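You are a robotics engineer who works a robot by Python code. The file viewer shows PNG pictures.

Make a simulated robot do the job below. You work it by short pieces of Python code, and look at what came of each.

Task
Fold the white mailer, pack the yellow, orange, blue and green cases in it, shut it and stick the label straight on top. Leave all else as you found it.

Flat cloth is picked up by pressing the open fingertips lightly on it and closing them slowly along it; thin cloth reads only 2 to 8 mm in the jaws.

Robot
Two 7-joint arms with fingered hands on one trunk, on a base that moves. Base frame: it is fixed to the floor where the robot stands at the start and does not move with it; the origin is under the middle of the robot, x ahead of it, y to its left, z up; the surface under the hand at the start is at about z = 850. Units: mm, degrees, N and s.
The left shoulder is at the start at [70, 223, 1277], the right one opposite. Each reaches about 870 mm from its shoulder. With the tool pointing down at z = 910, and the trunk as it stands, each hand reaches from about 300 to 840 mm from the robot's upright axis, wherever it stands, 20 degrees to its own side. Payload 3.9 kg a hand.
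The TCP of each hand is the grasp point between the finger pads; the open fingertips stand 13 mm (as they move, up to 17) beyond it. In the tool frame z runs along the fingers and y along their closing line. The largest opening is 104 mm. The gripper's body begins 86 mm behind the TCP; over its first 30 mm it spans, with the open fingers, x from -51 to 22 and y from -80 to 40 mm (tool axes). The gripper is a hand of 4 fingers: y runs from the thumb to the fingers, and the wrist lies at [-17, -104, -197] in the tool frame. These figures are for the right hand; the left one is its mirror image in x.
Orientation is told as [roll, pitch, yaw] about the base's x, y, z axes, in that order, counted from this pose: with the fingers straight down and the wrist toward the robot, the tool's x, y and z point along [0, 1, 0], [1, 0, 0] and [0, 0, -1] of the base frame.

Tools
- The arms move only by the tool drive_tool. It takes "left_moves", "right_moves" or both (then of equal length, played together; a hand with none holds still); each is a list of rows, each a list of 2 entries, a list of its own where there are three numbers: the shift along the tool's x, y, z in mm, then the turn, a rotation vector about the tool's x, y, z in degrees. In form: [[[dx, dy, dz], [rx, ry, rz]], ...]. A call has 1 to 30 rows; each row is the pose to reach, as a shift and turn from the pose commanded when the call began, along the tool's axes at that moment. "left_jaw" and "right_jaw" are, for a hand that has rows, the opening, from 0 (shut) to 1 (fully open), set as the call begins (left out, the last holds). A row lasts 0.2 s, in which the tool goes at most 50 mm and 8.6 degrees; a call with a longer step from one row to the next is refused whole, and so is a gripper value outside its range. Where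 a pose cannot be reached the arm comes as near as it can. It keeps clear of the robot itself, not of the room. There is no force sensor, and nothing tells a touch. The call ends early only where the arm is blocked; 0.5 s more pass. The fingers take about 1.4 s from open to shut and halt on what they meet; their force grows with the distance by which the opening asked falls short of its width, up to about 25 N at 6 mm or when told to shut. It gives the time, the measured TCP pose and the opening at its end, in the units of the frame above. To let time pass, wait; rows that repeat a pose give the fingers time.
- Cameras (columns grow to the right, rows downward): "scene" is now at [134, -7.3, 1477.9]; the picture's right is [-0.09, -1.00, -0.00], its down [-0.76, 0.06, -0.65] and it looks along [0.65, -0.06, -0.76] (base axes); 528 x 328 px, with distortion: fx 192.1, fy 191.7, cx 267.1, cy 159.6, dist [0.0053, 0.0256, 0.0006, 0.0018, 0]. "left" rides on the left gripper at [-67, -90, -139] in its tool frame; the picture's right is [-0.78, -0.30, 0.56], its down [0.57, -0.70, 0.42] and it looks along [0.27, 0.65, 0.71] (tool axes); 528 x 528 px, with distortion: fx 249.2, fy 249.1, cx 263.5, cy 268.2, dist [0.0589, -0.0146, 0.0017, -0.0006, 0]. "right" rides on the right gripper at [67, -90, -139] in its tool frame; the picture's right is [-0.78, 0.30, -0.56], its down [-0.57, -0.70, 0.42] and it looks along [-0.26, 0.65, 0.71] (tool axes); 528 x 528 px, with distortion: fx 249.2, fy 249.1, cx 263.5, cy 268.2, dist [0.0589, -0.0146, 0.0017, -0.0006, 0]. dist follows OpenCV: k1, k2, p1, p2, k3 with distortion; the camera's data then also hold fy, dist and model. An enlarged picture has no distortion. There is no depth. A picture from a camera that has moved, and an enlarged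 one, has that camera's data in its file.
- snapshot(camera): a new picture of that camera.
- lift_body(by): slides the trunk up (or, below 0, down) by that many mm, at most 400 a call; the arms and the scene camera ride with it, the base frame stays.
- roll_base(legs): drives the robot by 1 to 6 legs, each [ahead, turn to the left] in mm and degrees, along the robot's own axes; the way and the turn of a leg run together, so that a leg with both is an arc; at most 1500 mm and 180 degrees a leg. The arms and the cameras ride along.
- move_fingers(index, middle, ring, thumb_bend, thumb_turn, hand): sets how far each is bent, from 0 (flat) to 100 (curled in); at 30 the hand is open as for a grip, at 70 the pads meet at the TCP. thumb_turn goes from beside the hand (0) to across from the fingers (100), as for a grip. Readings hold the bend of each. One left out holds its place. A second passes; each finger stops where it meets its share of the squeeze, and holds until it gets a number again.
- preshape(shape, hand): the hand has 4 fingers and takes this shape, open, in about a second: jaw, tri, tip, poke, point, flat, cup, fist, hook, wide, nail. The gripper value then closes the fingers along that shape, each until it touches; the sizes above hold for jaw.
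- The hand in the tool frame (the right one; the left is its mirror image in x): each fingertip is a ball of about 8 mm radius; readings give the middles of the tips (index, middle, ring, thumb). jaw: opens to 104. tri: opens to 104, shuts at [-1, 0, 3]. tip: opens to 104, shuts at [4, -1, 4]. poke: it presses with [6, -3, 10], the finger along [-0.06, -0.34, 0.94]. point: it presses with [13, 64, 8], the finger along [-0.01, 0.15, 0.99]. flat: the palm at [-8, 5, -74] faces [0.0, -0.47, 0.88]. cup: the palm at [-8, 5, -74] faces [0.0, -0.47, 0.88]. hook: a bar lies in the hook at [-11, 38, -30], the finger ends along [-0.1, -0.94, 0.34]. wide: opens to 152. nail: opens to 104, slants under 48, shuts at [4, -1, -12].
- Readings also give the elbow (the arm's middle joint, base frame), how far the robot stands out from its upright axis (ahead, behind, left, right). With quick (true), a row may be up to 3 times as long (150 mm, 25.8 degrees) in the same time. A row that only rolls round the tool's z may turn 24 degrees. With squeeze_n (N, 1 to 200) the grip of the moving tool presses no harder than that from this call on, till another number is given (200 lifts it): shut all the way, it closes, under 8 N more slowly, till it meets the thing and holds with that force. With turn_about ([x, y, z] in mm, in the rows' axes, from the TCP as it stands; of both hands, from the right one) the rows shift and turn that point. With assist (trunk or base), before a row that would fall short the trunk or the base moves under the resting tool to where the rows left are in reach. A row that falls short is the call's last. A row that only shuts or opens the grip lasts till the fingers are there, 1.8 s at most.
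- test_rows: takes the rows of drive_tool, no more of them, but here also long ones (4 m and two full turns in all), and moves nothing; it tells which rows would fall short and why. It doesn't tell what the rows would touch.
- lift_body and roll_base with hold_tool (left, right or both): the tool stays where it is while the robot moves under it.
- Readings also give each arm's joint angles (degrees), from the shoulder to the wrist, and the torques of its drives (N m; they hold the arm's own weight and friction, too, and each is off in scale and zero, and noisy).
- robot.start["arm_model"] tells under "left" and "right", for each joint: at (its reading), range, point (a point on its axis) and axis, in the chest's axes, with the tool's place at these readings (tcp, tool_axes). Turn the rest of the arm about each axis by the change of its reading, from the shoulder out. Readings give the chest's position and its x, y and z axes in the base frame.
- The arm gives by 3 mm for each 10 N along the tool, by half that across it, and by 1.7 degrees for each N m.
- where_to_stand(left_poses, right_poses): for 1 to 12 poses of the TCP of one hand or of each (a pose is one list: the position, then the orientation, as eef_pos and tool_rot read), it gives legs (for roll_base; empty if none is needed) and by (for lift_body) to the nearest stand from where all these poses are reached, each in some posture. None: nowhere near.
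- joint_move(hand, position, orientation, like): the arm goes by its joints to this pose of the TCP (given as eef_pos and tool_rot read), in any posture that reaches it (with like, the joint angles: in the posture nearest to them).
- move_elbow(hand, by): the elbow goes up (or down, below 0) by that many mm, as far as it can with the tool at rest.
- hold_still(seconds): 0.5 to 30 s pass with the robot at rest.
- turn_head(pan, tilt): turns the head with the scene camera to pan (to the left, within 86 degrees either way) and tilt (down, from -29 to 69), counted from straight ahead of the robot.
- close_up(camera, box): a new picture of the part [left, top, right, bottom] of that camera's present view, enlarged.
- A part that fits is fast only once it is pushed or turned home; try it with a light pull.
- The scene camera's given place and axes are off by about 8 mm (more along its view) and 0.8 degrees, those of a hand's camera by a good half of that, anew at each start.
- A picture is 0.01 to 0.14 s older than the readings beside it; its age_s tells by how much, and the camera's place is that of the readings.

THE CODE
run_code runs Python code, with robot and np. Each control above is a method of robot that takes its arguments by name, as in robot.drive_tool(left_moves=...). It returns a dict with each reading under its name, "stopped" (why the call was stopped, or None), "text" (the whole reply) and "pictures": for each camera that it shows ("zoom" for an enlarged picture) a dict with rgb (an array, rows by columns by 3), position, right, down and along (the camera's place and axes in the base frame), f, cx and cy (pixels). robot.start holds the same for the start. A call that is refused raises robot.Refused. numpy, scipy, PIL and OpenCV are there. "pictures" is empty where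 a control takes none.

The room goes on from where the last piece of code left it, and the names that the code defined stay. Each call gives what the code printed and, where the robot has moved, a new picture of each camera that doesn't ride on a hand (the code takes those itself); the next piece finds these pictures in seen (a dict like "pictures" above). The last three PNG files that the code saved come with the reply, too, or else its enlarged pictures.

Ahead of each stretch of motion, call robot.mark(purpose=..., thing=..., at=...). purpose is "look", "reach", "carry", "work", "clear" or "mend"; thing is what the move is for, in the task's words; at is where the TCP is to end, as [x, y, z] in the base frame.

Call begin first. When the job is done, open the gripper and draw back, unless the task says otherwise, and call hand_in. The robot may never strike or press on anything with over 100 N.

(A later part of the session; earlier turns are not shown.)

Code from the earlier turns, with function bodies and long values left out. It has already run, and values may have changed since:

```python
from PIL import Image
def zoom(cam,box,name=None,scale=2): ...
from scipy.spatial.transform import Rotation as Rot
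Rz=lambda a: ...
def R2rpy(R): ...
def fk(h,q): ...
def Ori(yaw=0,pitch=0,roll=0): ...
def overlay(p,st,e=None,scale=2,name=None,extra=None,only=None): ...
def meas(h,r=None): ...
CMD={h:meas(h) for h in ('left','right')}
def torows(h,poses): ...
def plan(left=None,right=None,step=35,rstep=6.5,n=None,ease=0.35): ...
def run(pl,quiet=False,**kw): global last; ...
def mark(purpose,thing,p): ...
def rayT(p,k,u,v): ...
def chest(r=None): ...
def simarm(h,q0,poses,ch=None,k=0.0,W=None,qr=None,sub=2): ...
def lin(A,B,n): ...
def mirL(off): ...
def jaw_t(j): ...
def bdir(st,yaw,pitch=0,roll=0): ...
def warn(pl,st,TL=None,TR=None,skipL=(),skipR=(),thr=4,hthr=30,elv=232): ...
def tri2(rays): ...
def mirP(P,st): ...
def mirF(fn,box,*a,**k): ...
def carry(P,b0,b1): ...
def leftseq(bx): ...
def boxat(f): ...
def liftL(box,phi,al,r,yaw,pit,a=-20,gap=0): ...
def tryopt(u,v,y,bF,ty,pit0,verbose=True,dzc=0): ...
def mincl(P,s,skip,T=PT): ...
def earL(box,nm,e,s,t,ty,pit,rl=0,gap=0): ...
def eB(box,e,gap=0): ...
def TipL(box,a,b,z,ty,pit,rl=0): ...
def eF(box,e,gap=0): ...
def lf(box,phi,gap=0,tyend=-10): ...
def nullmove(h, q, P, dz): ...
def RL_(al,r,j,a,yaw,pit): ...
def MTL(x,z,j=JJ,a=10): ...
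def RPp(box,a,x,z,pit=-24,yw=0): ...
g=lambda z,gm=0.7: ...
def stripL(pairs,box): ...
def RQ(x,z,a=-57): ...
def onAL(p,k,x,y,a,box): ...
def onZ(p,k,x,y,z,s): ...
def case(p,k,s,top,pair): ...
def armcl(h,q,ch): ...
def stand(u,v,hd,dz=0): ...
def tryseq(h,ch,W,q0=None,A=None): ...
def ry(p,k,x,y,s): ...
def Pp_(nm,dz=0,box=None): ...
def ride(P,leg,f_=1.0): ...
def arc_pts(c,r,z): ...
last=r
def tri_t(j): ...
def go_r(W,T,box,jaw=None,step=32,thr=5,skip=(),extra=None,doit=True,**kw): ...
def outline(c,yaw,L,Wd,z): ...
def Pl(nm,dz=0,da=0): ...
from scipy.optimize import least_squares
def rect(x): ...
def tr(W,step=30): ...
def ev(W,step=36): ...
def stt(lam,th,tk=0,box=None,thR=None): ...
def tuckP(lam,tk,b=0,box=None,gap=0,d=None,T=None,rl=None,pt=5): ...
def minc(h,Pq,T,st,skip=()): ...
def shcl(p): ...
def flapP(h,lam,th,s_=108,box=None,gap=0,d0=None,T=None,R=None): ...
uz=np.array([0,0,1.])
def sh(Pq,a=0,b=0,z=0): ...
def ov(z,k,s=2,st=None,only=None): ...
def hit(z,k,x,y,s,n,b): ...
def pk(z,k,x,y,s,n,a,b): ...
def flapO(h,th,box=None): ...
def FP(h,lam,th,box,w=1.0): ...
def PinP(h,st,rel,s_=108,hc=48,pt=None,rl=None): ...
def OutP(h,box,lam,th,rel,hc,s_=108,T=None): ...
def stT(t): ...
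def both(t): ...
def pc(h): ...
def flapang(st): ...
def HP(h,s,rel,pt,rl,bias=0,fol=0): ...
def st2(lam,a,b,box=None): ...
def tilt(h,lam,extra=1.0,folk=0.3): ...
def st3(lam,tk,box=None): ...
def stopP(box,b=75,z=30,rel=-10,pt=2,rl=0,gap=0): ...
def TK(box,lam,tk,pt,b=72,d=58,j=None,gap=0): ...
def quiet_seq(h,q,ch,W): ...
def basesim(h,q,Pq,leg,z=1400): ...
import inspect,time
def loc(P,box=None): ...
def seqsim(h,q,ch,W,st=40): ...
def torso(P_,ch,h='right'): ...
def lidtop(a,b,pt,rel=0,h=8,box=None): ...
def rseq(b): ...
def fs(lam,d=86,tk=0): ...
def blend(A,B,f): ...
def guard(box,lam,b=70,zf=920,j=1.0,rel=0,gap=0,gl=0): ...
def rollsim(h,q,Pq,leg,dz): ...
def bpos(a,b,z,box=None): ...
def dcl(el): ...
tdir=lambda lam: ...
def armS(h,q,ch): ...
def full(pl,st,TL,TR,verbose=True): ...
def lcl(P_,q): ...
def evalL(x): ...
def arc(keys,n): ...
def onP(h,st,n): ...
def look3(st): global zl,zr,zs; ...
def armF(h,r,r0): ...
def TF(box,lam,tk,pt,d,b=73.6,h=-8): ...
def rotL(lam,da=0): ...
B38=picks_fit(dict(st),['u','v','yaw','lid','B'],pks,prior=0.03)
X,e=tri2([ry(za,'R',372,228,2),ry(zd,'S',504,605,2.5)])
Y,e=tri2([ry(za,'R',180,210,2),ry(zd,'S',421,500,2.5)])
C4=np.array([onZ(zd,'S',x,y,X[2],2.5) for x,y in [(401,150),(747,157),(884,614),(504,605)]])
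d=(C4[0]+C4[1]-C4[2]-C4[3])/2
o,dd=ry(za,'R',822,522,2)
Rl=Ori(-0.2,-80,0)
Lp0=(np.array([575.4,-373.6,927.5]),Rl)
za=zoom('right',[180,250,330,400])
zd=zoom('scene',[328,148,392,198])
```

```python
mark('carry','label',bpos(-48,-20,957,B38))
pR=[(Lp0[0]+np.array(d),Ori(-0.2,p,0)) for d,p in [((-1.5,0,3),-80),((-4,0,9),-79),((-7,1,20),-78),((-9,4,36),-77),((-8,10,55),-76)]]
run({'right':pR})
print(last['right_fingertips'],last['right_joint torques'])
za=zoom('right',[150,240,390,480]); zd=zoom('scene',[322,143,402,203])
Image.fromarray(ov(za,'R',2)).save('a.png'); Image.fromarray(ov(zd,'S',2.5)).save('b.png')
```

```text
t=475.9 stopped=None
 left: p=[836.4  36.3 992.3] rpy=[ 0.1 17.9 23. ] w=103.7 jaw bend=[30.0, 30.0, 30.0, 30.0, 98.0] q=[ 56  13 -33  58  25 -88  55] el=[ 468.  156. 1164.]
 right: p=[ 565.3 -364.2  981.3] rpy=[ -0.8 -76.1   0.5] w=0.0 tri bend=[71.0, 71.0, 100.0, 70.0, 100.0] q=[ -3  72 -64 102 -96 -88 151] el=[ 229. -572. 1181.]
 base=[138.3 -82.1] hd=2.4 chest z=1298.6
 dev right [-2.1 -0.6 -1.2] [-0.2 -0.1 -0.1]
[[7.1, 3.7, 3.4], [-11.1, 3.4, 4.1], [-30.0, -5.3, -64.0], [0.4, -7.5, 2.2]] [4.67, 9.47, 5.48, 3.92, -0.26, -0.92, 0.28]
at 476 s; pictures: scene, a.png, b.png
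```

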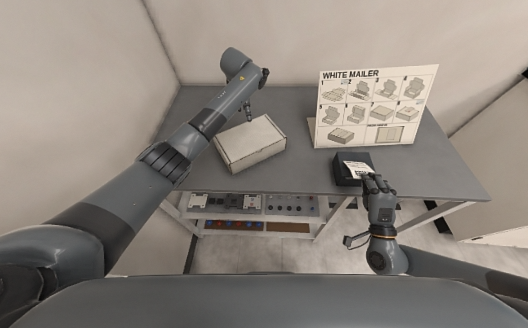

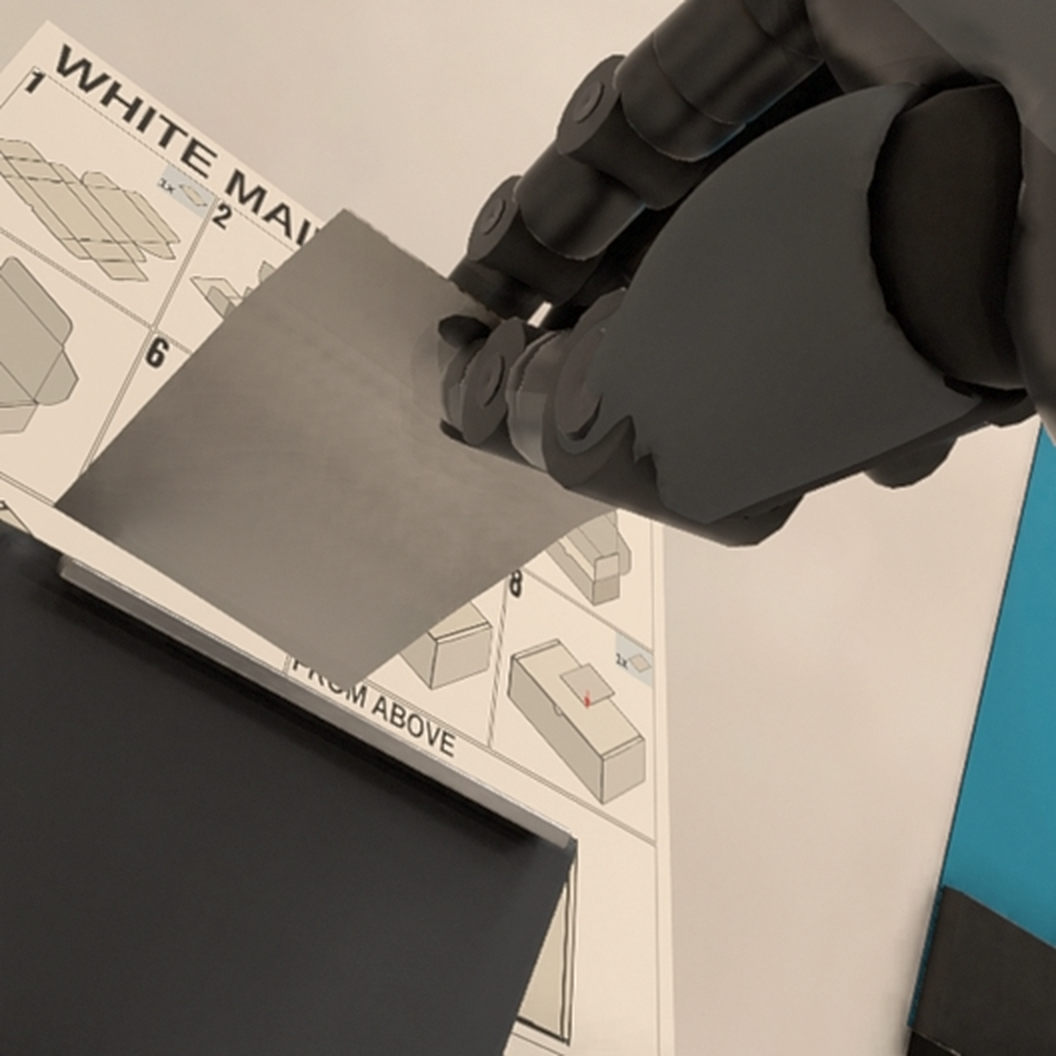

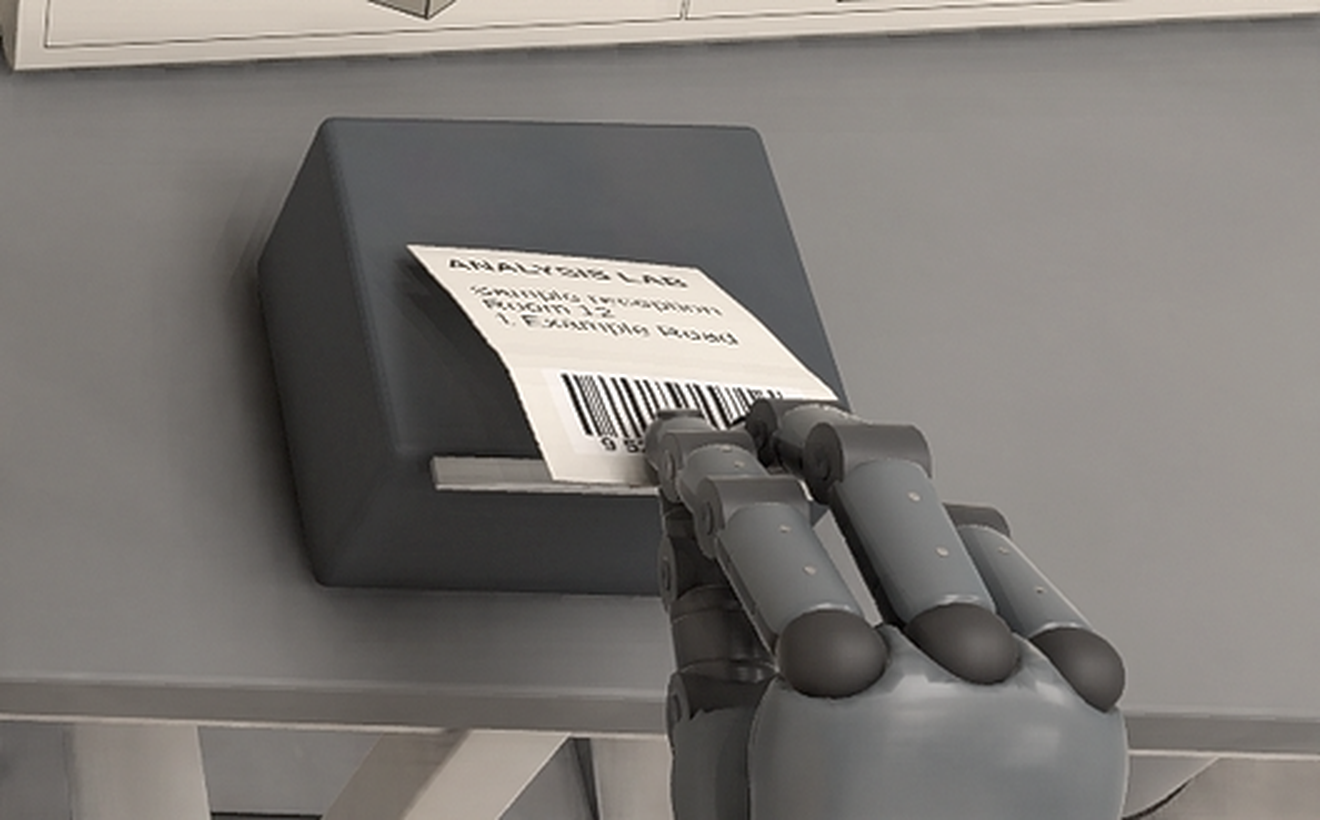

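```python
pp,RR=meas('right')
pts={}
for nm,a,b in [('NL',(344,209),(553,480)),('FL',(57,506),(407,245)),('FR',(355,687),(700,268))]:
    X,e=tri2([ry(za,'R',*a,2),ry(zd,'S',*b,2.5)]); pts[nm]=X; print(nm,X.round(1),round(e,1),'tool',(RR.T@(X-pp)).round(1))
# left edge profile: scene pixels against the right camera's edge polyline
edgeR=[(344,209),(290,262),(235,310),(190,355),(120,434),(57,506)]; eR=[ry(za,'R',*a,2) for a in edgeR]
for b in [(553,480),(532,425),(512,372),(497,350),(470,318),(440,283),(407,245)]:
    o,d=ry(zd,'S',*b,2.5); best=(1e9,)
    for i in range(len(edgeR)-1):
        for f in np.linspace(0,1,30):
            X,e=tri2([(o,d),ry(za,'R',*(np.array(edgeR[i])*(1-f)+np.array(edgeR[i+1])*f),2)])
            if e<best[0]: best=(e,X)
    print(b,best[1].round(1),round(best[0],2))
d=pts['FL']-pts['FR']; print('far edge',np.linalg.norm(d).round(1),'yaw',np.degrees(np.arctan2(-d[0],d[1])).round(1),'roll',np.degrees(np.arcsin(d[2]/np.linalg.norm(d))).round(1))
z2=zoom('right',[150,280,260,390]); z3=zoom('scene',[338,155,378,185]); Image.fromarray(ov(z2,'R',2)).save('a.png'); Image.fromarray(ov(z3,'S',2.5)).save('b.png')
```

```text
NL [ 562.4 -327.4  984.4] 0.3 tool [36.8  2.4 -3.8]
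FL [ 662.9 -328.9  932.6] 0.8 tool [ 36.  -23.7 106.2]
FR [ 659.2 -405.2  930.3] 1.1 tool [-40.4 -27.  103.6]
(553, 480) [ 562.9 -327.5  983.5] 0.01
(532, 425) [ 580.6 -328.3  978.1] 0.0
(512, 372) [ 597.8 -328.7  973.8] 0.04
(497, 350) [ 607.1 -328.5  968.9] 0.02
(470, 318) [ 623.1 -328.5  958.3] 0.06
(440, 283) [ 642.2 -328.9  945.4] 0.04
(407, 245) [ 662.9 -328.9  932.6] 0.81
far edge 76.4 yaw -2.8 roll 1.7
at 476 s; pictures: a.png, b.png
```

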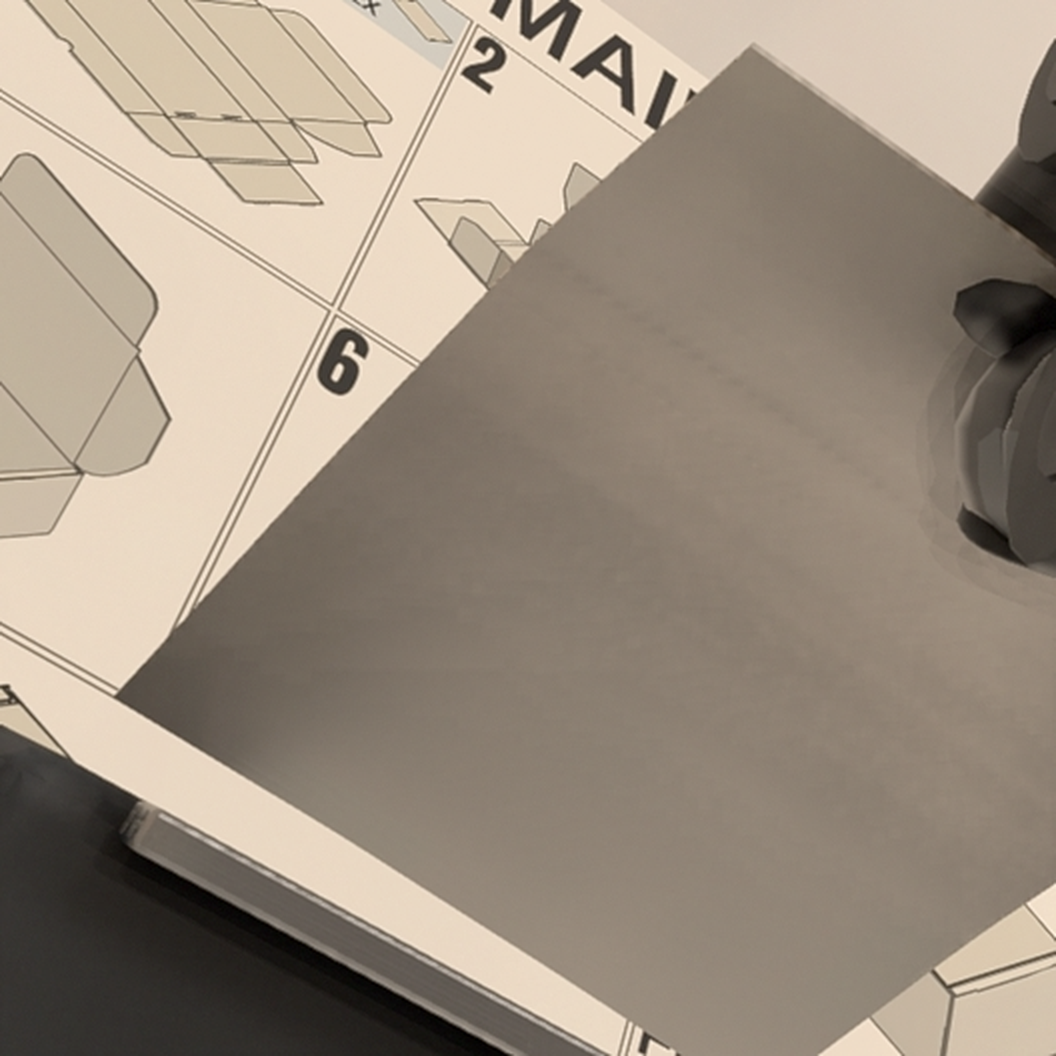

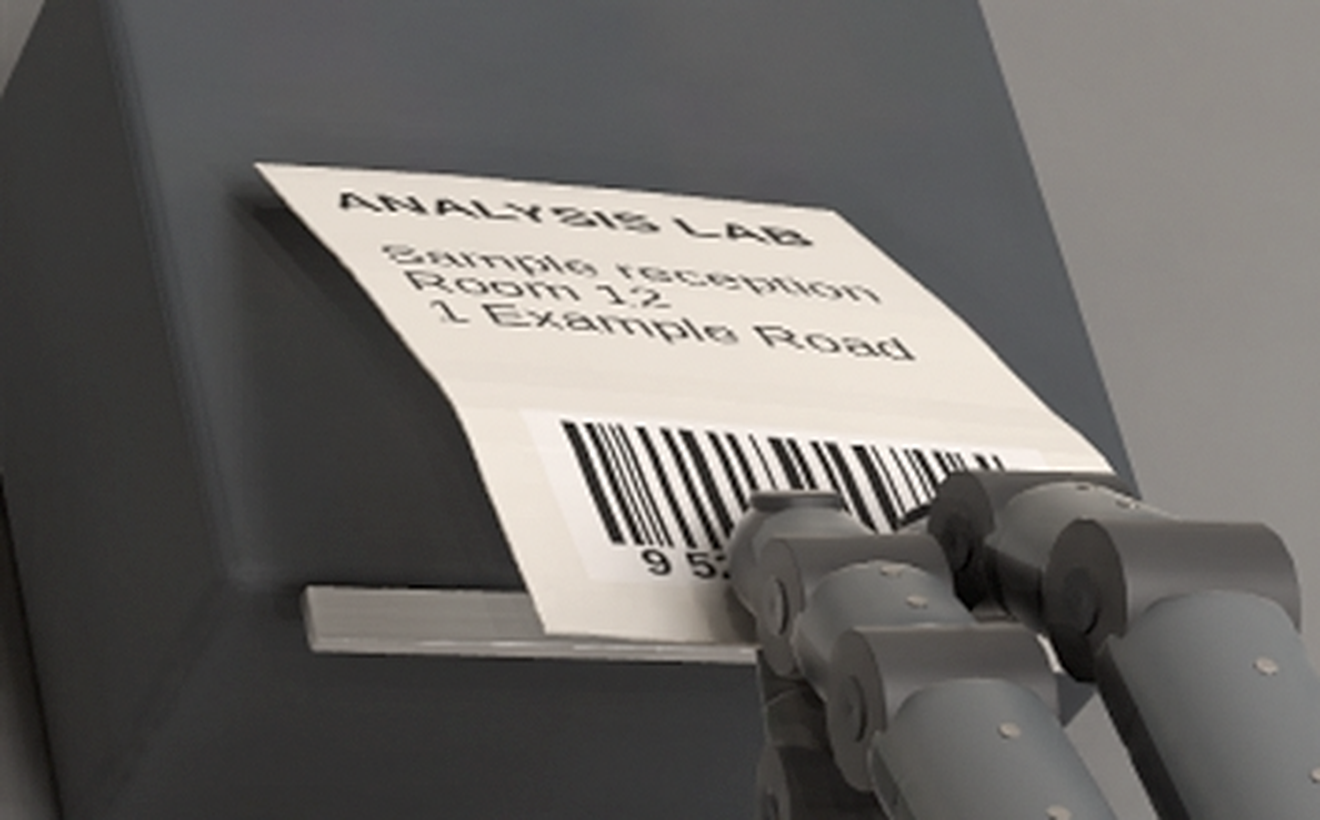

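```python
lat=np.array([0.036,0.999,0.033]); lat/=np.linalg.norm(lat); lat_t=RR.T@lat
far_t=RR.T@((pts['FL']+pts['FR'])/2-pp); near_t=RR.T@(pts['NL']-38.2*lat-pp); print(lat_t.round(3),far_t.round(1),near_t.round(1))
ya=np.radians(B38['yaw']); ua=np.array([np.cos(ya),np.sin(ya),0]); ub=np.array([-np.sin(ya),np.cos(ya),0])
def labR(pt,lat_t):
    R0_=bdir(B38,0,pt,0); v=R0_@lat_t; ax=np.cross(v,ub); return Rot.from_rotvec(ax/np.linalg.norm(ax)*np.arcsin(np.linalg.norm(ax))).as_matrix()@R0_
ZL=928.7
Rh=labR(-80,lat_t); hov=(bpos(57.5,-20,ZL+12,B38)-Rh@far_t,Rh); print(loc(hov[0],B38).round(1),R2rpy(Rh).round(1))
v1=(np.array([590,-300,1003.]),Ori(6,-79,0)); v2=(hov[0]+np.array([-35,-45,16.]),blend(v1,hov,.8)[1])
pR=plan(right=[v1,v2,hov],step=32,rstep=6)['right']; n=len(pR)
Lw4=(bpos(66,-29,985,B38),bdir(B38,-5,12,0))
pl={'left':plan(left=[Lw4],n=n)['left'],'right':pR}
full(pl,B38,[jaw_t(max(0.05,1-0.14*i)) for i in range(n)],tri_t(0))
print([loc(P_[0]+P_[1]@far_t,B38).round().astype(int).tolist() for P_ in pR])
print(robot.test_rows(left_moves=torows('left',pl['left']),right_moves=torows('right',pl['right']))['text'][:100])
```

```text
[0.999 0.043 0.022] [ -2.2 -25.4 104.9] [-1.3  0.8 -4.6]
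[-41.5 -19.  983.9] [-12.4 -79.7  46.9]
 0 LR arm-arm:320 | l lid:idx3:47 tb112 q[56, 13, -33, 58, 25, -88, 55] e0 | r oR:idx3:285 tb112 q[-2, 71, -64, 103, -97, -87, 150] e0 door212
 1 LR arm-arm:320 | l lid:idx3:45 tb114 q[56, 13, -33, 58, 24, -88, 55] e0 | r oR:idx3:269 tb119 q[0, 70, -64, 104, -98, -85, 149] e0 door212
 2 LR arm-arm:320 | l lid:idx3:44 tb115 q[56, 12, -33, 58, 24, -88, 56] e0 | r oR:idx3:249 tb123 q[2, 68, -64, 104, -100, -83, 148] e0 door212
 3 LR cam-idx3:319 | l lid:idx3:43 tb117 q[56, 12, -33, 58, 23, -88, 56] e0 | r oR:idx3:227 tb122 q[4, 65, -64, 103, -101, -81, 147] e0 door212
 4 LR cam-idx3:294 | l lid:mid3:43 tb119 q[56, 12, -33, 58, 22, -88, 57] e0 | r oR:idx3:203 tb121 q[7, 62, -65, 102, -102, -78, 147] e0 door212
 5 LR cam-idx3:269 | l lid:mid3:44 tb120 q[56, 12, -33, 58, 22, -87, 57] e0 | r oR:th3:179 tb111 q[10, 59, -66, 100, -103, -75, 147] e0 door212
 6 LR cam-idx3:244 | l lid:mid3:45 tb121 q[55, 12, -33, 59, 21, -87, 58] e0 | r oR:th3:154 tb96 q[13, 56, -66, 97, -104, -72, 147] e0 door212
 7 LR cam-idx3:220 | l lid:mid3:46 tb122 q[55, 12, -33, 59, 21, -87, 58] e0 | r F:th3:132 tb80 q[16, 52, -67, 95, -104, -69, 147] e0 door212
 8 LR cam-mid2:197 | l lid:mid3:45 tb122 q[55, 12, -33, 59, 20, -87, 59] e0 | r F:th3:108 tb65 q[20, 49, -68, 91, -105, -67, 148] e0 door212
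 9 LR cam-mid2:175 | l lid:mid3:45 tb121 q[55, 11, -33, 59, 19, -87, 59] e0 | r F:th3:86 tb50 q[23, 45, -68, 87, -106, -65, 150] e0 door212
10 LR th2-idx3:150 | l lid:mid3:44 tb120 q[55, 11, -33, 59, 19, -87, 60] e0 | r F:th3:68 tb37 q[26, 42, -69, 83, -107, -63, 152] e0 door212
11 LR th2-idx3:125 | l lid:mid3:43 tb120 q[54, 11, -33, 59, 18, -86, 60] e0 | r F:th3:57 tb27 q[30, 39, -70, 79, -108, -61, 154] e0 door212
12 LR th2-idx3:103 | l lid:mid3:43 tb119 q[54, 11, -33, 59, 17, -86, 61] e0 | r F:th2:45 tb17 q[33, 36, -71, 74, -109, -60, 158] e0 door213
13 LR th2-mid3:84 | l lid:mid3:42 tb119 q[54, 11, -33, 59, 17, -86, 61] e0 | r F:th2:33 tb8 q[36, 32, -72, 68, -110, -60, 162] e0 door213
14 LR th2-mid3:67 | l lid:mid3:42 tb118 q[54, 11, -33, 59, 17, -86, 61] e0 | r F:th2:25 tb1 q[39, 29, -73, 62, -112, -60, 166] e0 door213
[[-287, -252, 941], [-268, -236, 951], [-246, -219, 958], [-222, -201, 958], [-196, -181, 958], [-169, -161, 958], [-141, -141, 958], [-112, -121, 958], [-83, -102, 958], [-55, -84, 958], [-28, -67, 957], [-3, -52, 957], [19, -39, 954], [40, -28, 947], [57, -20, 941]]
every row is in reach
left fingertips at the last pose, as now bent (base frame): [[872.0, -223.0, 9
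at 476 s; pictures: scene
```

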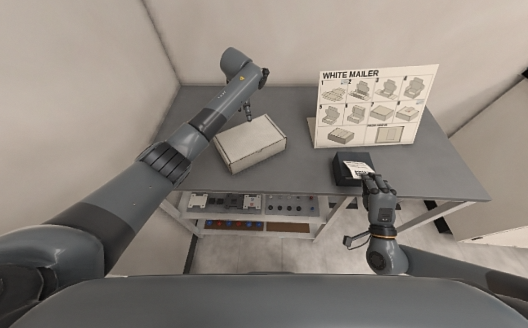

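```python
from PIL import ImageDraw
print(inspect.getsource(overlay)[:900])
def projT(z,k,X):
    r=least_squares(lambda w:np.cross(rayT(z,k,*w)[1],(X-rayT(z,k,*w)[0])/np.linalg.norm(X-rayT(z,k,*w)[0])),[260,200]); return r.x
def wristinfo(h):
    c,Rc_=chest(); t,Rc,P,A=fk(h,np.array(last[h+'_joint angles'])); return c+Rc_@P[5],Rc_@A[5],Rc_@A[4],c+Rc_@P[3]
def drawaxis(z,k,h,s):
    W_,A6_,A5_,El=wristinfo(h); im=Image.fromarray(ov(z,k,s)); D=ImageDraw.Draw(im)
    for d in range(-120,121,20):
        x,y=(projT(z,k,W_+d*A6_)+.5)*s; D.ellipse([x-3,y-3,x+3,y+3],fill='red' if d else 'blue'); D.text((x+4,y-14),str(d),fill='yellow')
    for d in range(40,300,40):
        x,y=(projT(z,k,W_+d*(El-W_)/np.linalg.norm(El-W_))+.5)*s; D.ellipse([x-2,y-2,x+2,y+2],fill='lime')
    print(h,W_.round(),A6_.round(2),(W_-z['position']).round()); return im
z4=zoom('scene',[170,30,300,130]); drawaxis(z4,'S','left',2.5).save('a.png')
z5=zoom('right',[0,0,150,170]); drawaxis(z5,'R','left',2).save('b.png')
o=simarm('right',last['right_joint angles'],lin(CMD['right'],(bpos(-44,-19,959,B38),labR(-69,lat_t)),15),k=0.01,sub=1); q=o[-1][0]; c,Rc_=chest(); t,Rc,P,A=fk('right',q)
print(q.round(),'wrist',(c+Rc_@P[5]).round(),'axis6',(Rc_@A[5]).round(2),'elbow',o[-1][1].round(),wristinfo('right'))
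```

```text
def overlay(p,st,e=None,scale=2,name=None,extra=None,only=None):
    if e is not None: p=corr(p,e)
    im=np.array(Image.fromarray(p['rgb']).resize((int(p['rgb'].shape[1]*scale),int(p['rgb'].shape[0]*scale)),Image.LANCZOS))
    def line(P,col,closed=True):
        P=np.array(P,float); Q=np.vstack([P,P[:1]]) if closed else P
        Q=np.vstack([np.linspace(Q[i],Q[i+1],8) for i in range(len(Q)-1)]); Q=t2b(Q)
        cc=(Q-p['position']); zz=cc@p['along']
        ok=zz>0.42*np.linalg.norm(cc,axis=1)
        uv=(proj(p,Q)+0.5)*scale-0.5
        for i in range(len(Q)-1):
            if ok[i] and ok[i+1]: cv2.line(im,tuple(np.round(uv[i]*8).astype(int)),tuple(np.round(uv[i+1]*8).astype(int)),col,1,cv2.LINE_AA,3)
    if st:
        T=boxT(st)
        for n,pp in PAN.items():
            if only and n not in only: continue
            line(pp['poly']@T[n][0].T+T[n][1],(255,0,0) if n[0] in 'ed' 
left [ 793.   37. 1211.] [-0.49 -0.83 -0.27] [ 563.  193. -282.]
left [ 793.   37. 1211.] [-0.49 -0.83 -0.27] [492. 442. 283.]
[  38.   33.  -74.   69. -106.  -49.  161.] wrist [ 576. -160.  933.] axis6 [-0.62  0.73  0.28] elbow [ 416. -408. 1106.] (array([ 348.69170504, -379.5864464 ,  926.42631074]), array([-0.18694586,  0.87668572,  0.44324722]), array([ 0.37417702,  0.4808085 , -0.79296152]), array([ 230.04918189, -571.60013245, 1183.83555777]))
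at 476 s; pictures: a.png, b.png
```

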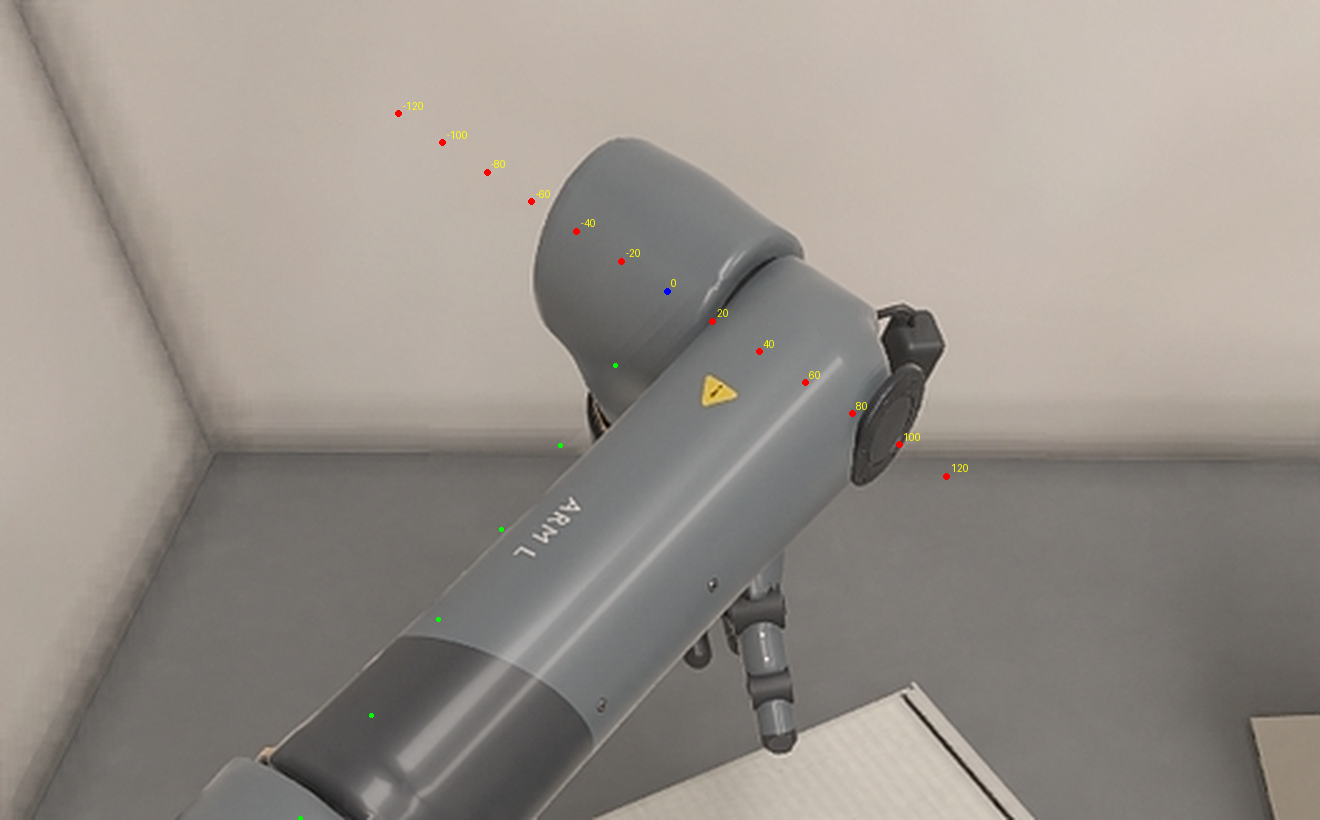

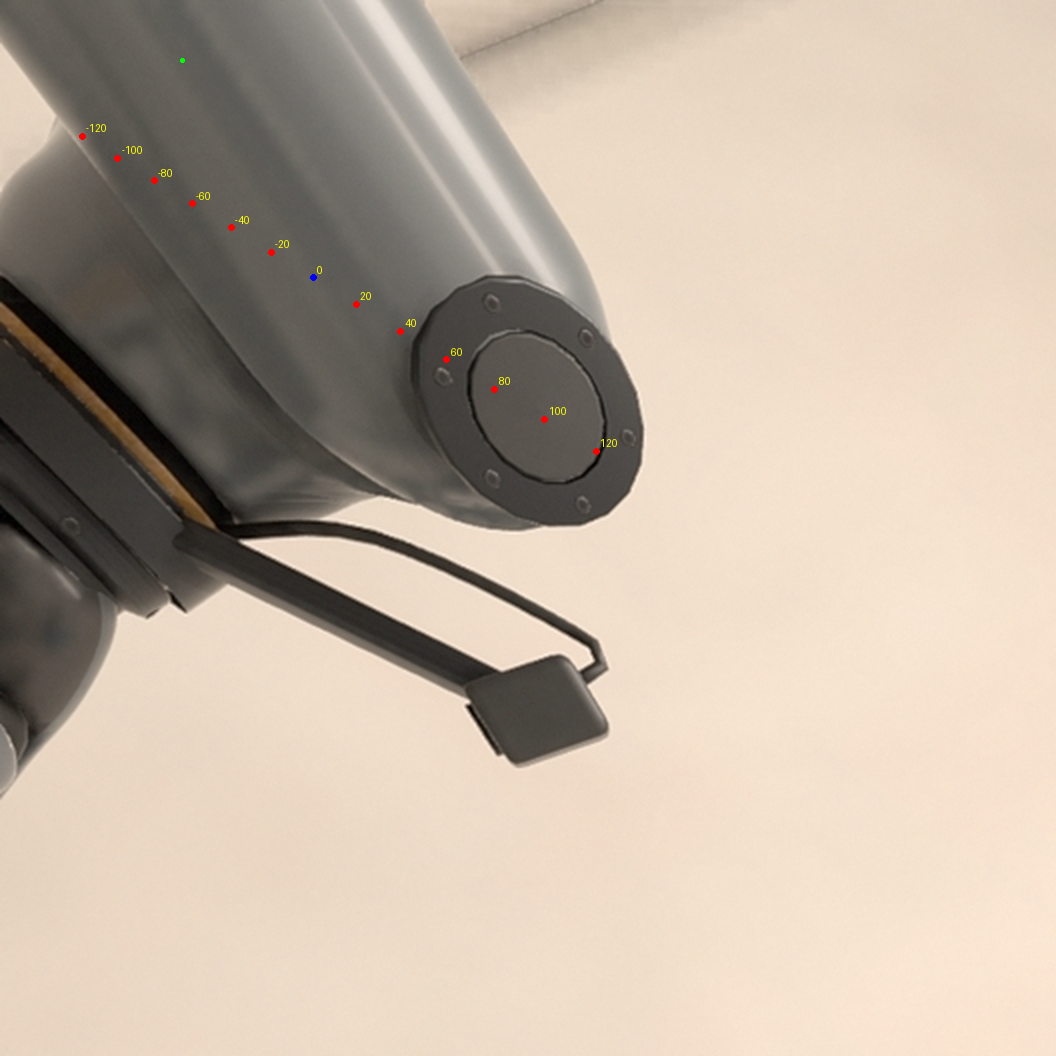

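```python
Rh=labR(-67,lat_t); hov=(bpos(57.5,-20,ZL+14,B38)-Rh@far_t,Rh); print(loc(hov[0],B38).round(1),R2rpy(Rh).round(1))
v1=(np.array([590,-300,1006.]),Ori(6,-75,0)); v2=(hov[0]+np.array([-35,-45,8.]),blend(v1,hov,.8)[1])
pR=plan(right=[v1,v2,hov],step=32,rstep=6)['right']; n=len(pR)
Lw4=(bpos(68,-29,987,B38),bdir(B38,-5,12,0))
pl={'left':plan(left=[Lw4],n=n)['left'],'right':pR}
print([loc(P_[0]+P_[1]@far_t,B38).round().astype(int).tolist() for P_ in pR])
t=robot.test_rows(left_moves=torows('left',pl['left']),right_moves=torows('right',pl['right']))['text']; print(t[:60])
bad=warn(pl,B38,[jaw_t(max(0.05,1-0.14*i)) for i in range(n)],tri_t(0),thr=15,elv=260)
if t.startswith('every row') and not bad:
    mark('carry','label',hov[0]); run(pl,left_jaw=0.05)
    print(last['right_fingertips'],last['left_fingertips'])
    za=zoom('right',[150,240,390,480]); zd=zoom('scene',[215,105,295,175]); zl=zoom('left',[200,200,528,528])
    Image.fromarray(ov(za,'R',2)).save('a.png'); Image.fromarray(ov(zd,'S',2.5)).save('b.png'); Image.fromarray(ov(zl,'L',2)).save('c.png')
```

```text
[ -29.2  -19.  1007. ] [ -4.5 -66.9  39.3]
[[-288, -251, 940], [-269, -235, 948], [-248, -217, 954], [-225, -199, 955], [-199, -179, 956], [-172, -160, 956], [-143, -140, 956], [-114, -120, 956], [-85, -102, 956], [-57, -84, 955], [-30, -68, 954], [-4, -53, 954], [19, -40, 952], [40, -29, 947], [57, -20, 943]]
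every row is in reach
left fingertips at the last pose, as n
left q [ 54.  11. -33.  58.  17. -86.  61.] el [ 462.  146. 1153.] max v 153 err 0 rows 15
right q [ 40.  36. -70.  77. -99. -42. 154.] el [ 423. -422. 1121.] max v -422 err 0 rows 15
t=479.5 stopped=None
 left: p=[845.3  32.7 985.2] rpy=[ 0.3 12.2 27.8] w=5.2 jaw bend=[68.0, 68.0, 68.0, 68.0, 100.0] q=[ 55  12 -35  58  19 -86  62] el=[ 462.  152. 1155.]
 right: p=[ 757.1  -10.1 1006. ] rpy=[ -5.  -66.9  39.4] w=0.0 tri bend=[71.0, 71.0, 100.0, 70.0, 100.0] q=[ 40  36 -71  77 -99 -43 154] el=[ 424. -424. 1124.]
 base=[138.3 -82.1] hd=2.4 chest z=1300.6
 dev left [-0.8 -1.5 -1.8] [ 0.2  0.3 -0.3]
 dev right [-2.   0.4 -1. ] [-0.1 -0.1 -0.3]
[[7.1, 3.7, 3.4], [-11.1, 3.4, 4.1], [-30.0, -5.3, -64.0], [0.4, -7.5, 2.2]] [[-8.2, 10.1, 4.2], [11.0, 10.2, 4.6], [30.5, 11.7, 1.6], [-0.2, -11.9, 3.4]]
at 480 s; pictures: scene, a.png, b.png, c.png
```

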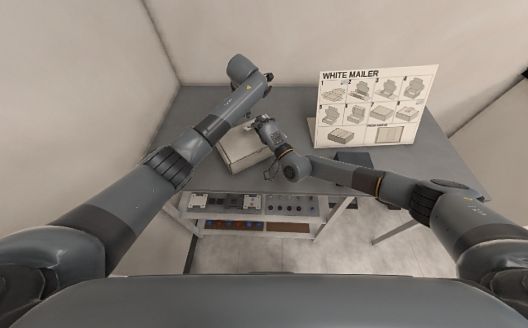

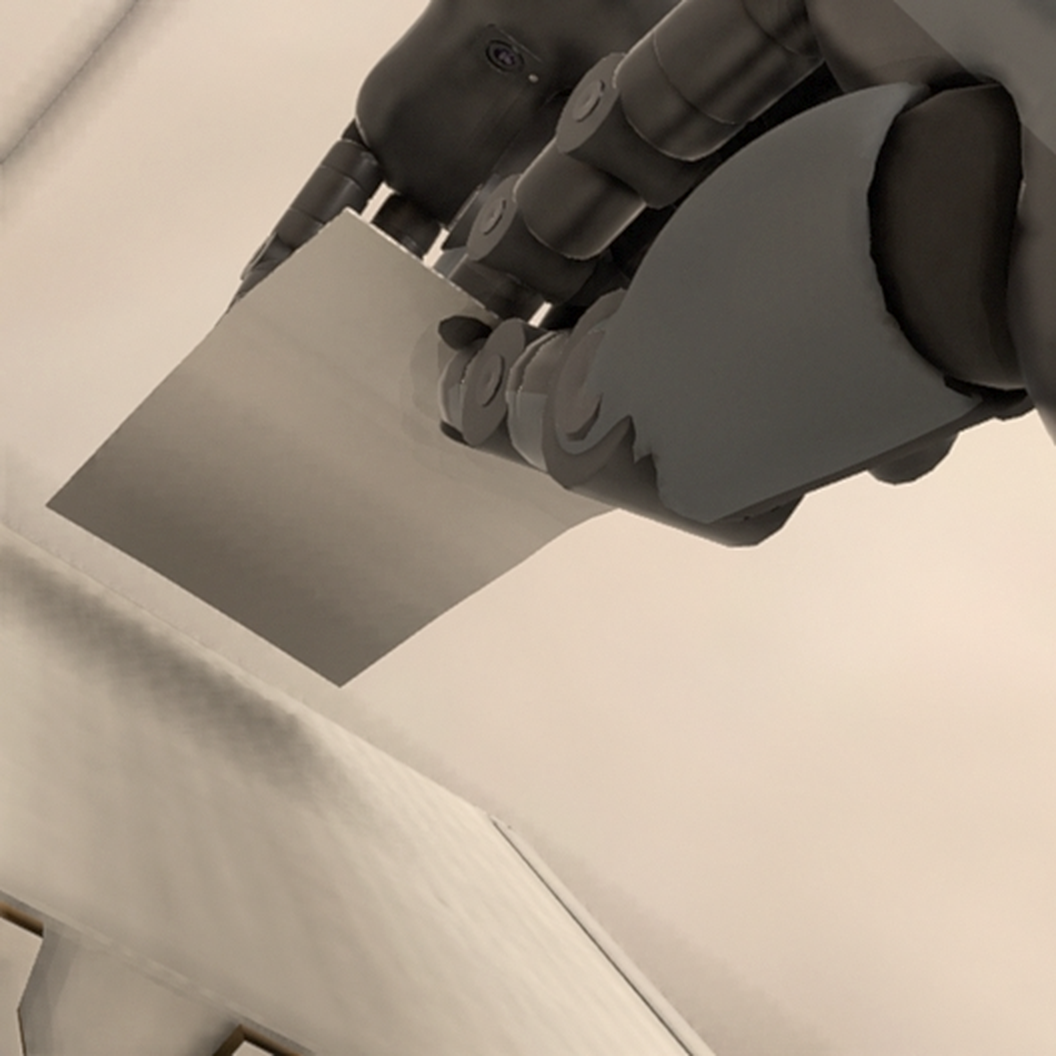

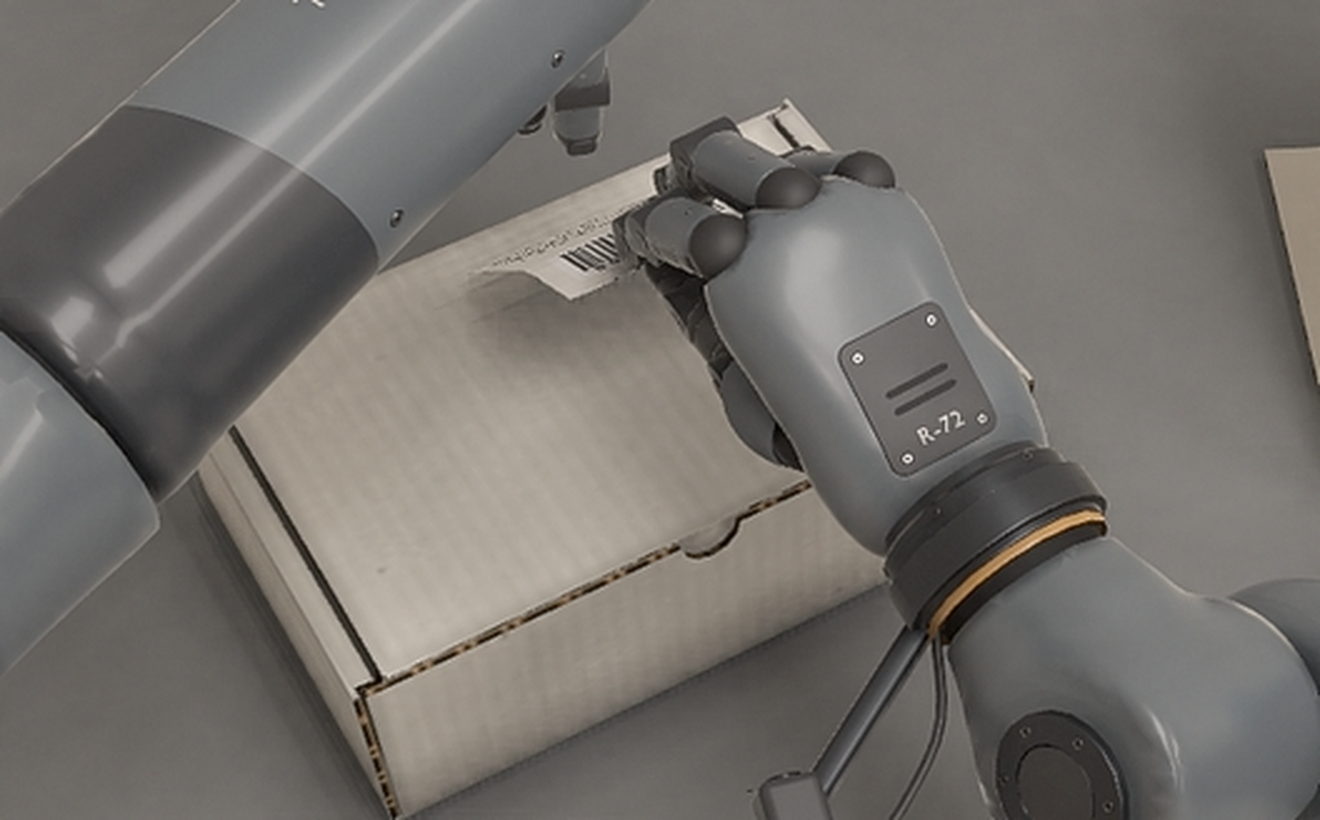

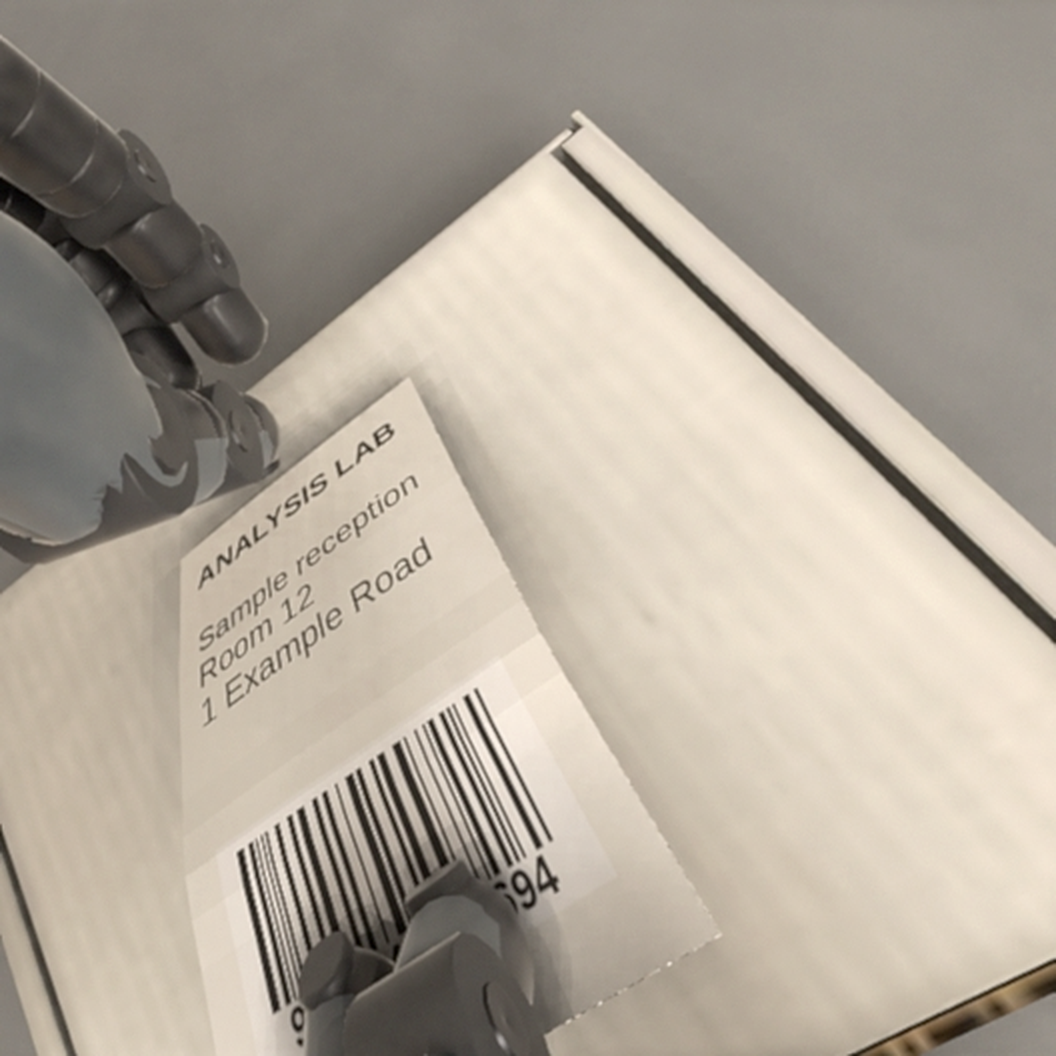

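```python
Lp=robot.snapshot(camera='left')['pictures']['left']
z6=zoom('left',[255,340,375,460]); z7=zoom('left',[250,430,400,528])
Image.fromarray(np.hstack([ov(z6,'L',1.5),ov(z7,'L',1.5)])).save('a.png')
P_={}
P_['FL']=tri2([ry(zl,'L',181,557,2),ry(za,'R',47,506,2)]); P_['FR']=tri2([ry(zl,'L',409,378,2),ry(za,'R',340,687,2)]); P_['NL']=tri2([ry(zd,'S',571,300,2.5),ry(za,'R',347,208,2)])
for k,(X,e) in P_.items(): print(k,loc(X,B38).round(1),round(e,1))
print('lid right edge (L)',[loc(onZ(zl,'L',x,y,ZL,2),B38).round(1).tolist() for x,y in [(553,155),(800,395),(1056,643)]])
print('lid back edge (L)',[loc(onZ(zl,'L',x,y,ZL,2),B38).round(1).tolist() for x,y in [(545,148),(400,263),(255,385),(2,594)]])
print('lid left edge (S)',[loc(onZ(zd,'S',x,y,ZL,2.5),B38).round(1).tolist() for x,y in [(235,427),(381,678)]],'front',[loc(onZ(zd,'S',x,y,ZL,2.5),B38).round(1).tolist() for x,y in [(372,694),(680,551),(808,489)]])
```

```text
FL [ 54.6  20.8 941.2] 0.1
FR [ 55.2 -54.7 940.8] 0.1
NL [ -37.    19.3 1008.4] 0.2
lid right edge (L) [[80.1, -115.3, 928.7], [6.9, -115.6, 928.7], [-45.6, -115.9, 928.7]]
lid back edge (L) [[82.9, -115.1, 928.7], [83.6, -69.1, 928.7], [82.8, -16.8, 928.7], [82.2, 88.5, 928.7]]
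lid left edge (S) [[42.1, 116.3, 928.7], [-78.2, 116.4, 928.7]] front [[-82.3, 121.3, 928.7], [-83.0, 12.3, 928.7], [-82.4, -36.4, 928.7]]
at 480 s; pictures: a.png
```

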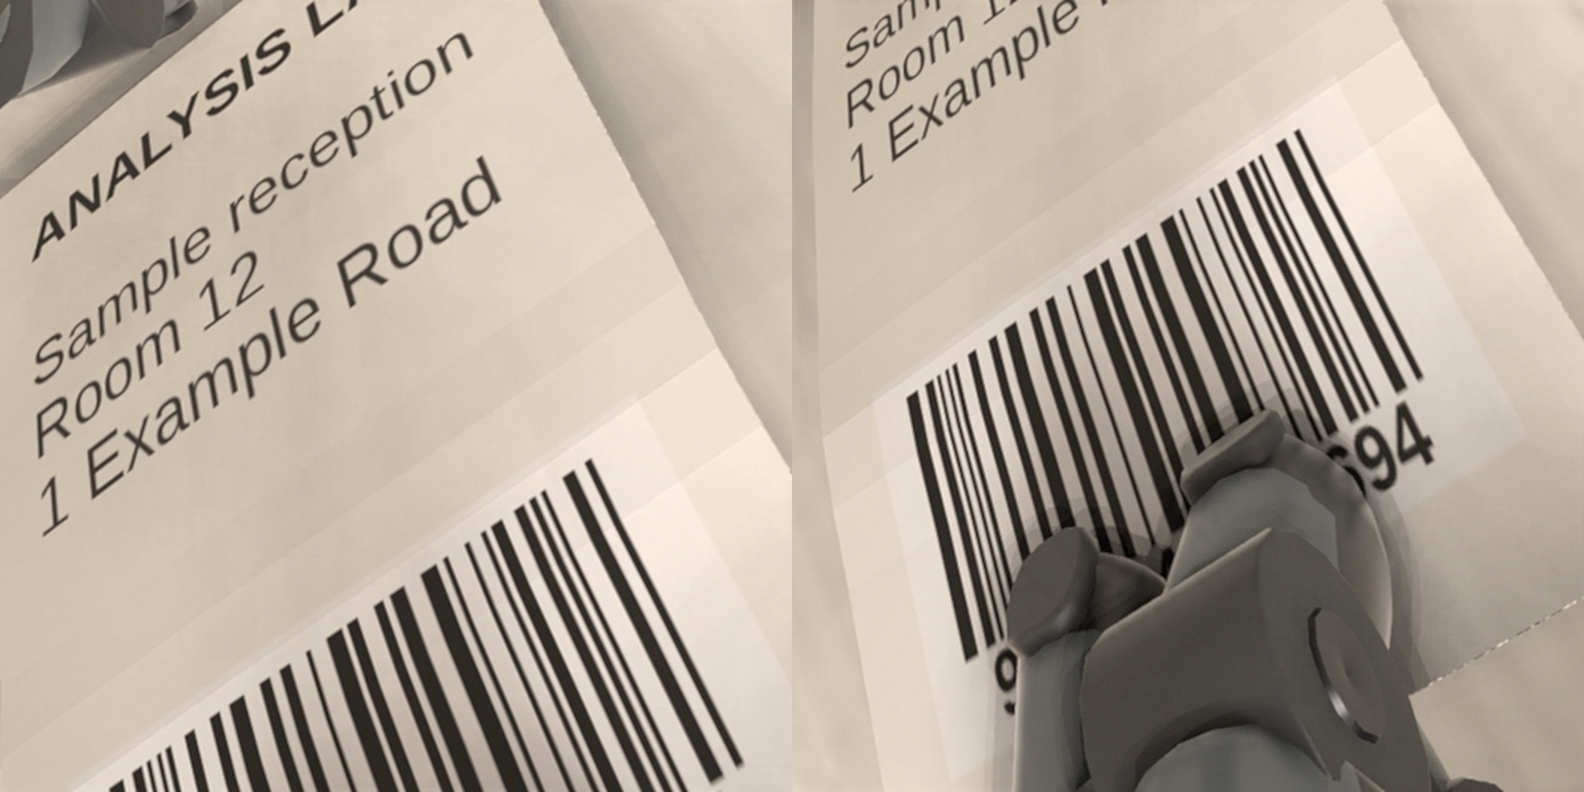

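```python
pm,Rm=meas('right'); fe=(P_['FL'][0]+P_['FR'][0])/2; off=CMD['right'][0]-pm
dR_=Rz(-0.35)@Rot.from_rotvec(ua*np.radians(-0.25)).as_matrix(); Rn=dR_@CMD['right'][1]
rel=dR_@(pm-fe); print('TCP from far edge',(rel@ua).round(1),(rel@ub).round(1),rel[2].round(1),'off',off.round(1))
FE=bpos(57.3,-19.7,ZL+0.3,B38); rb=rel@ub
def lay(h,D): return (FE-np.sqrt(D*D-h*h)*ua+rb*ub+h*uz+off,Rn)
D0=np.hypot(rel@ua,rel[2]); print(D0)
pR=[(FE+rel+6*uz+off,Rn),(FE+rel+1*uz+off,Rn),lay(59,D0+.3),lay(51,D0+.9),lay(43,D0+1.4),lay(36,D0+1.7),lay(32,D0+1.8)]
print([loc(p[0],B38).round(1).tolist() for p in pR])
TLf=mirL(np.array(last['left_fingertips']))
def dab(a,h,pt=12,b=-19.7,rl=-4):
    R=bdir(B38,-3,pt,rl); c=np.array(last['left_fingertips'])[:3].mean(0) if False else np.array([11.1,10.7,3.5]); return (bpos(a,b,ZL+8+h,B38)-R@c,R)
Lh=dab(46,24); pL=[CMD['left']]*2+lin(CMD['left'],Lh,5)
pl={'left':pL,'right':pR}; full(pl,B38,TLf,tri_t(0))
t=robot.test_rows(left_moves=torows('left',pl['left']),right_moves=torows('right',pl['right']))['text']; print(t[:60])
```

```text
TCP from far edge -85.6 0.2 65.0 off [ 2.  -0.4  1. ]
107.48818551745933
[[-26.8, -20.9, 1001.0], [-26.8, -20.9, 996.0], [-31.4, -20.9, 989.0], [-36.9, -20.9, 981.0], [-41.3, -20.9, 973.0], [-44.3, -20.9, 966.0], [-45.7, -20.9, 962.0]]
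 0 LR th2-mid3:51 | l lid:mid3:44 tb120 q[55, 12, -35, 58, 19, -85, 62] e0 | r lid:th2:50 tb68 q[40, 35, -72, 75, -99, -43, 155] e0 door211
 1 LR th2-mid3:51 | l lid:mid3:44 tb120 q[55, 12, -35, 58, 19, -85, 62] e0 | r lid:th2:45 tb63 q[40, 35, -72, 74, -100, -44, 156] e0 door212
 2 LR th2-mid3:50 | l lid:mid3:40 tb116 q[53, 12, -35, 60, 18, -86, 63] e0 | r lid:th2:38 tb56 q[40, 35, -73, 73, -100, -45, 156] e0 door207
 3 LR th2-mid3:50 | l lid:mid3:35 tb112 q[52, 12, -34, 62, 17, -86, 65] e0 | r lid:th2:30 tb48 q[39, 35, -73, 73, -101, -46, 157] e0 door203
 4 LR th2-mid3:49 | l lid:mid3:31 tb108 q[50, 11, -34, 64, 16, -86, 66] e0 | r lid:th2:22 tb40 q[39, 35, -74, 72, -101, -47, 157] e0 door199
 5 LR th2-mid3:47 | l lid:mid3:27 tb104 q[49, 11, -34, 66, 15, -86, 67] e0 | r lid:th2:15 tb33 q[39, 34, -75, 71, -102, -47, 158] e0 door196
 6 LR th2-mid3:42 | l lid:mid3:23 tb99 q[47, 11, -34, 68, 14, -86, 68] e0 | r lid:th2:11 tb29 q[39, 34, -75, 71, -102, -48, 158] e0 door192
every row is in reach
left fingertips at the last pose, as n
at 480 s; pictures: scene
```

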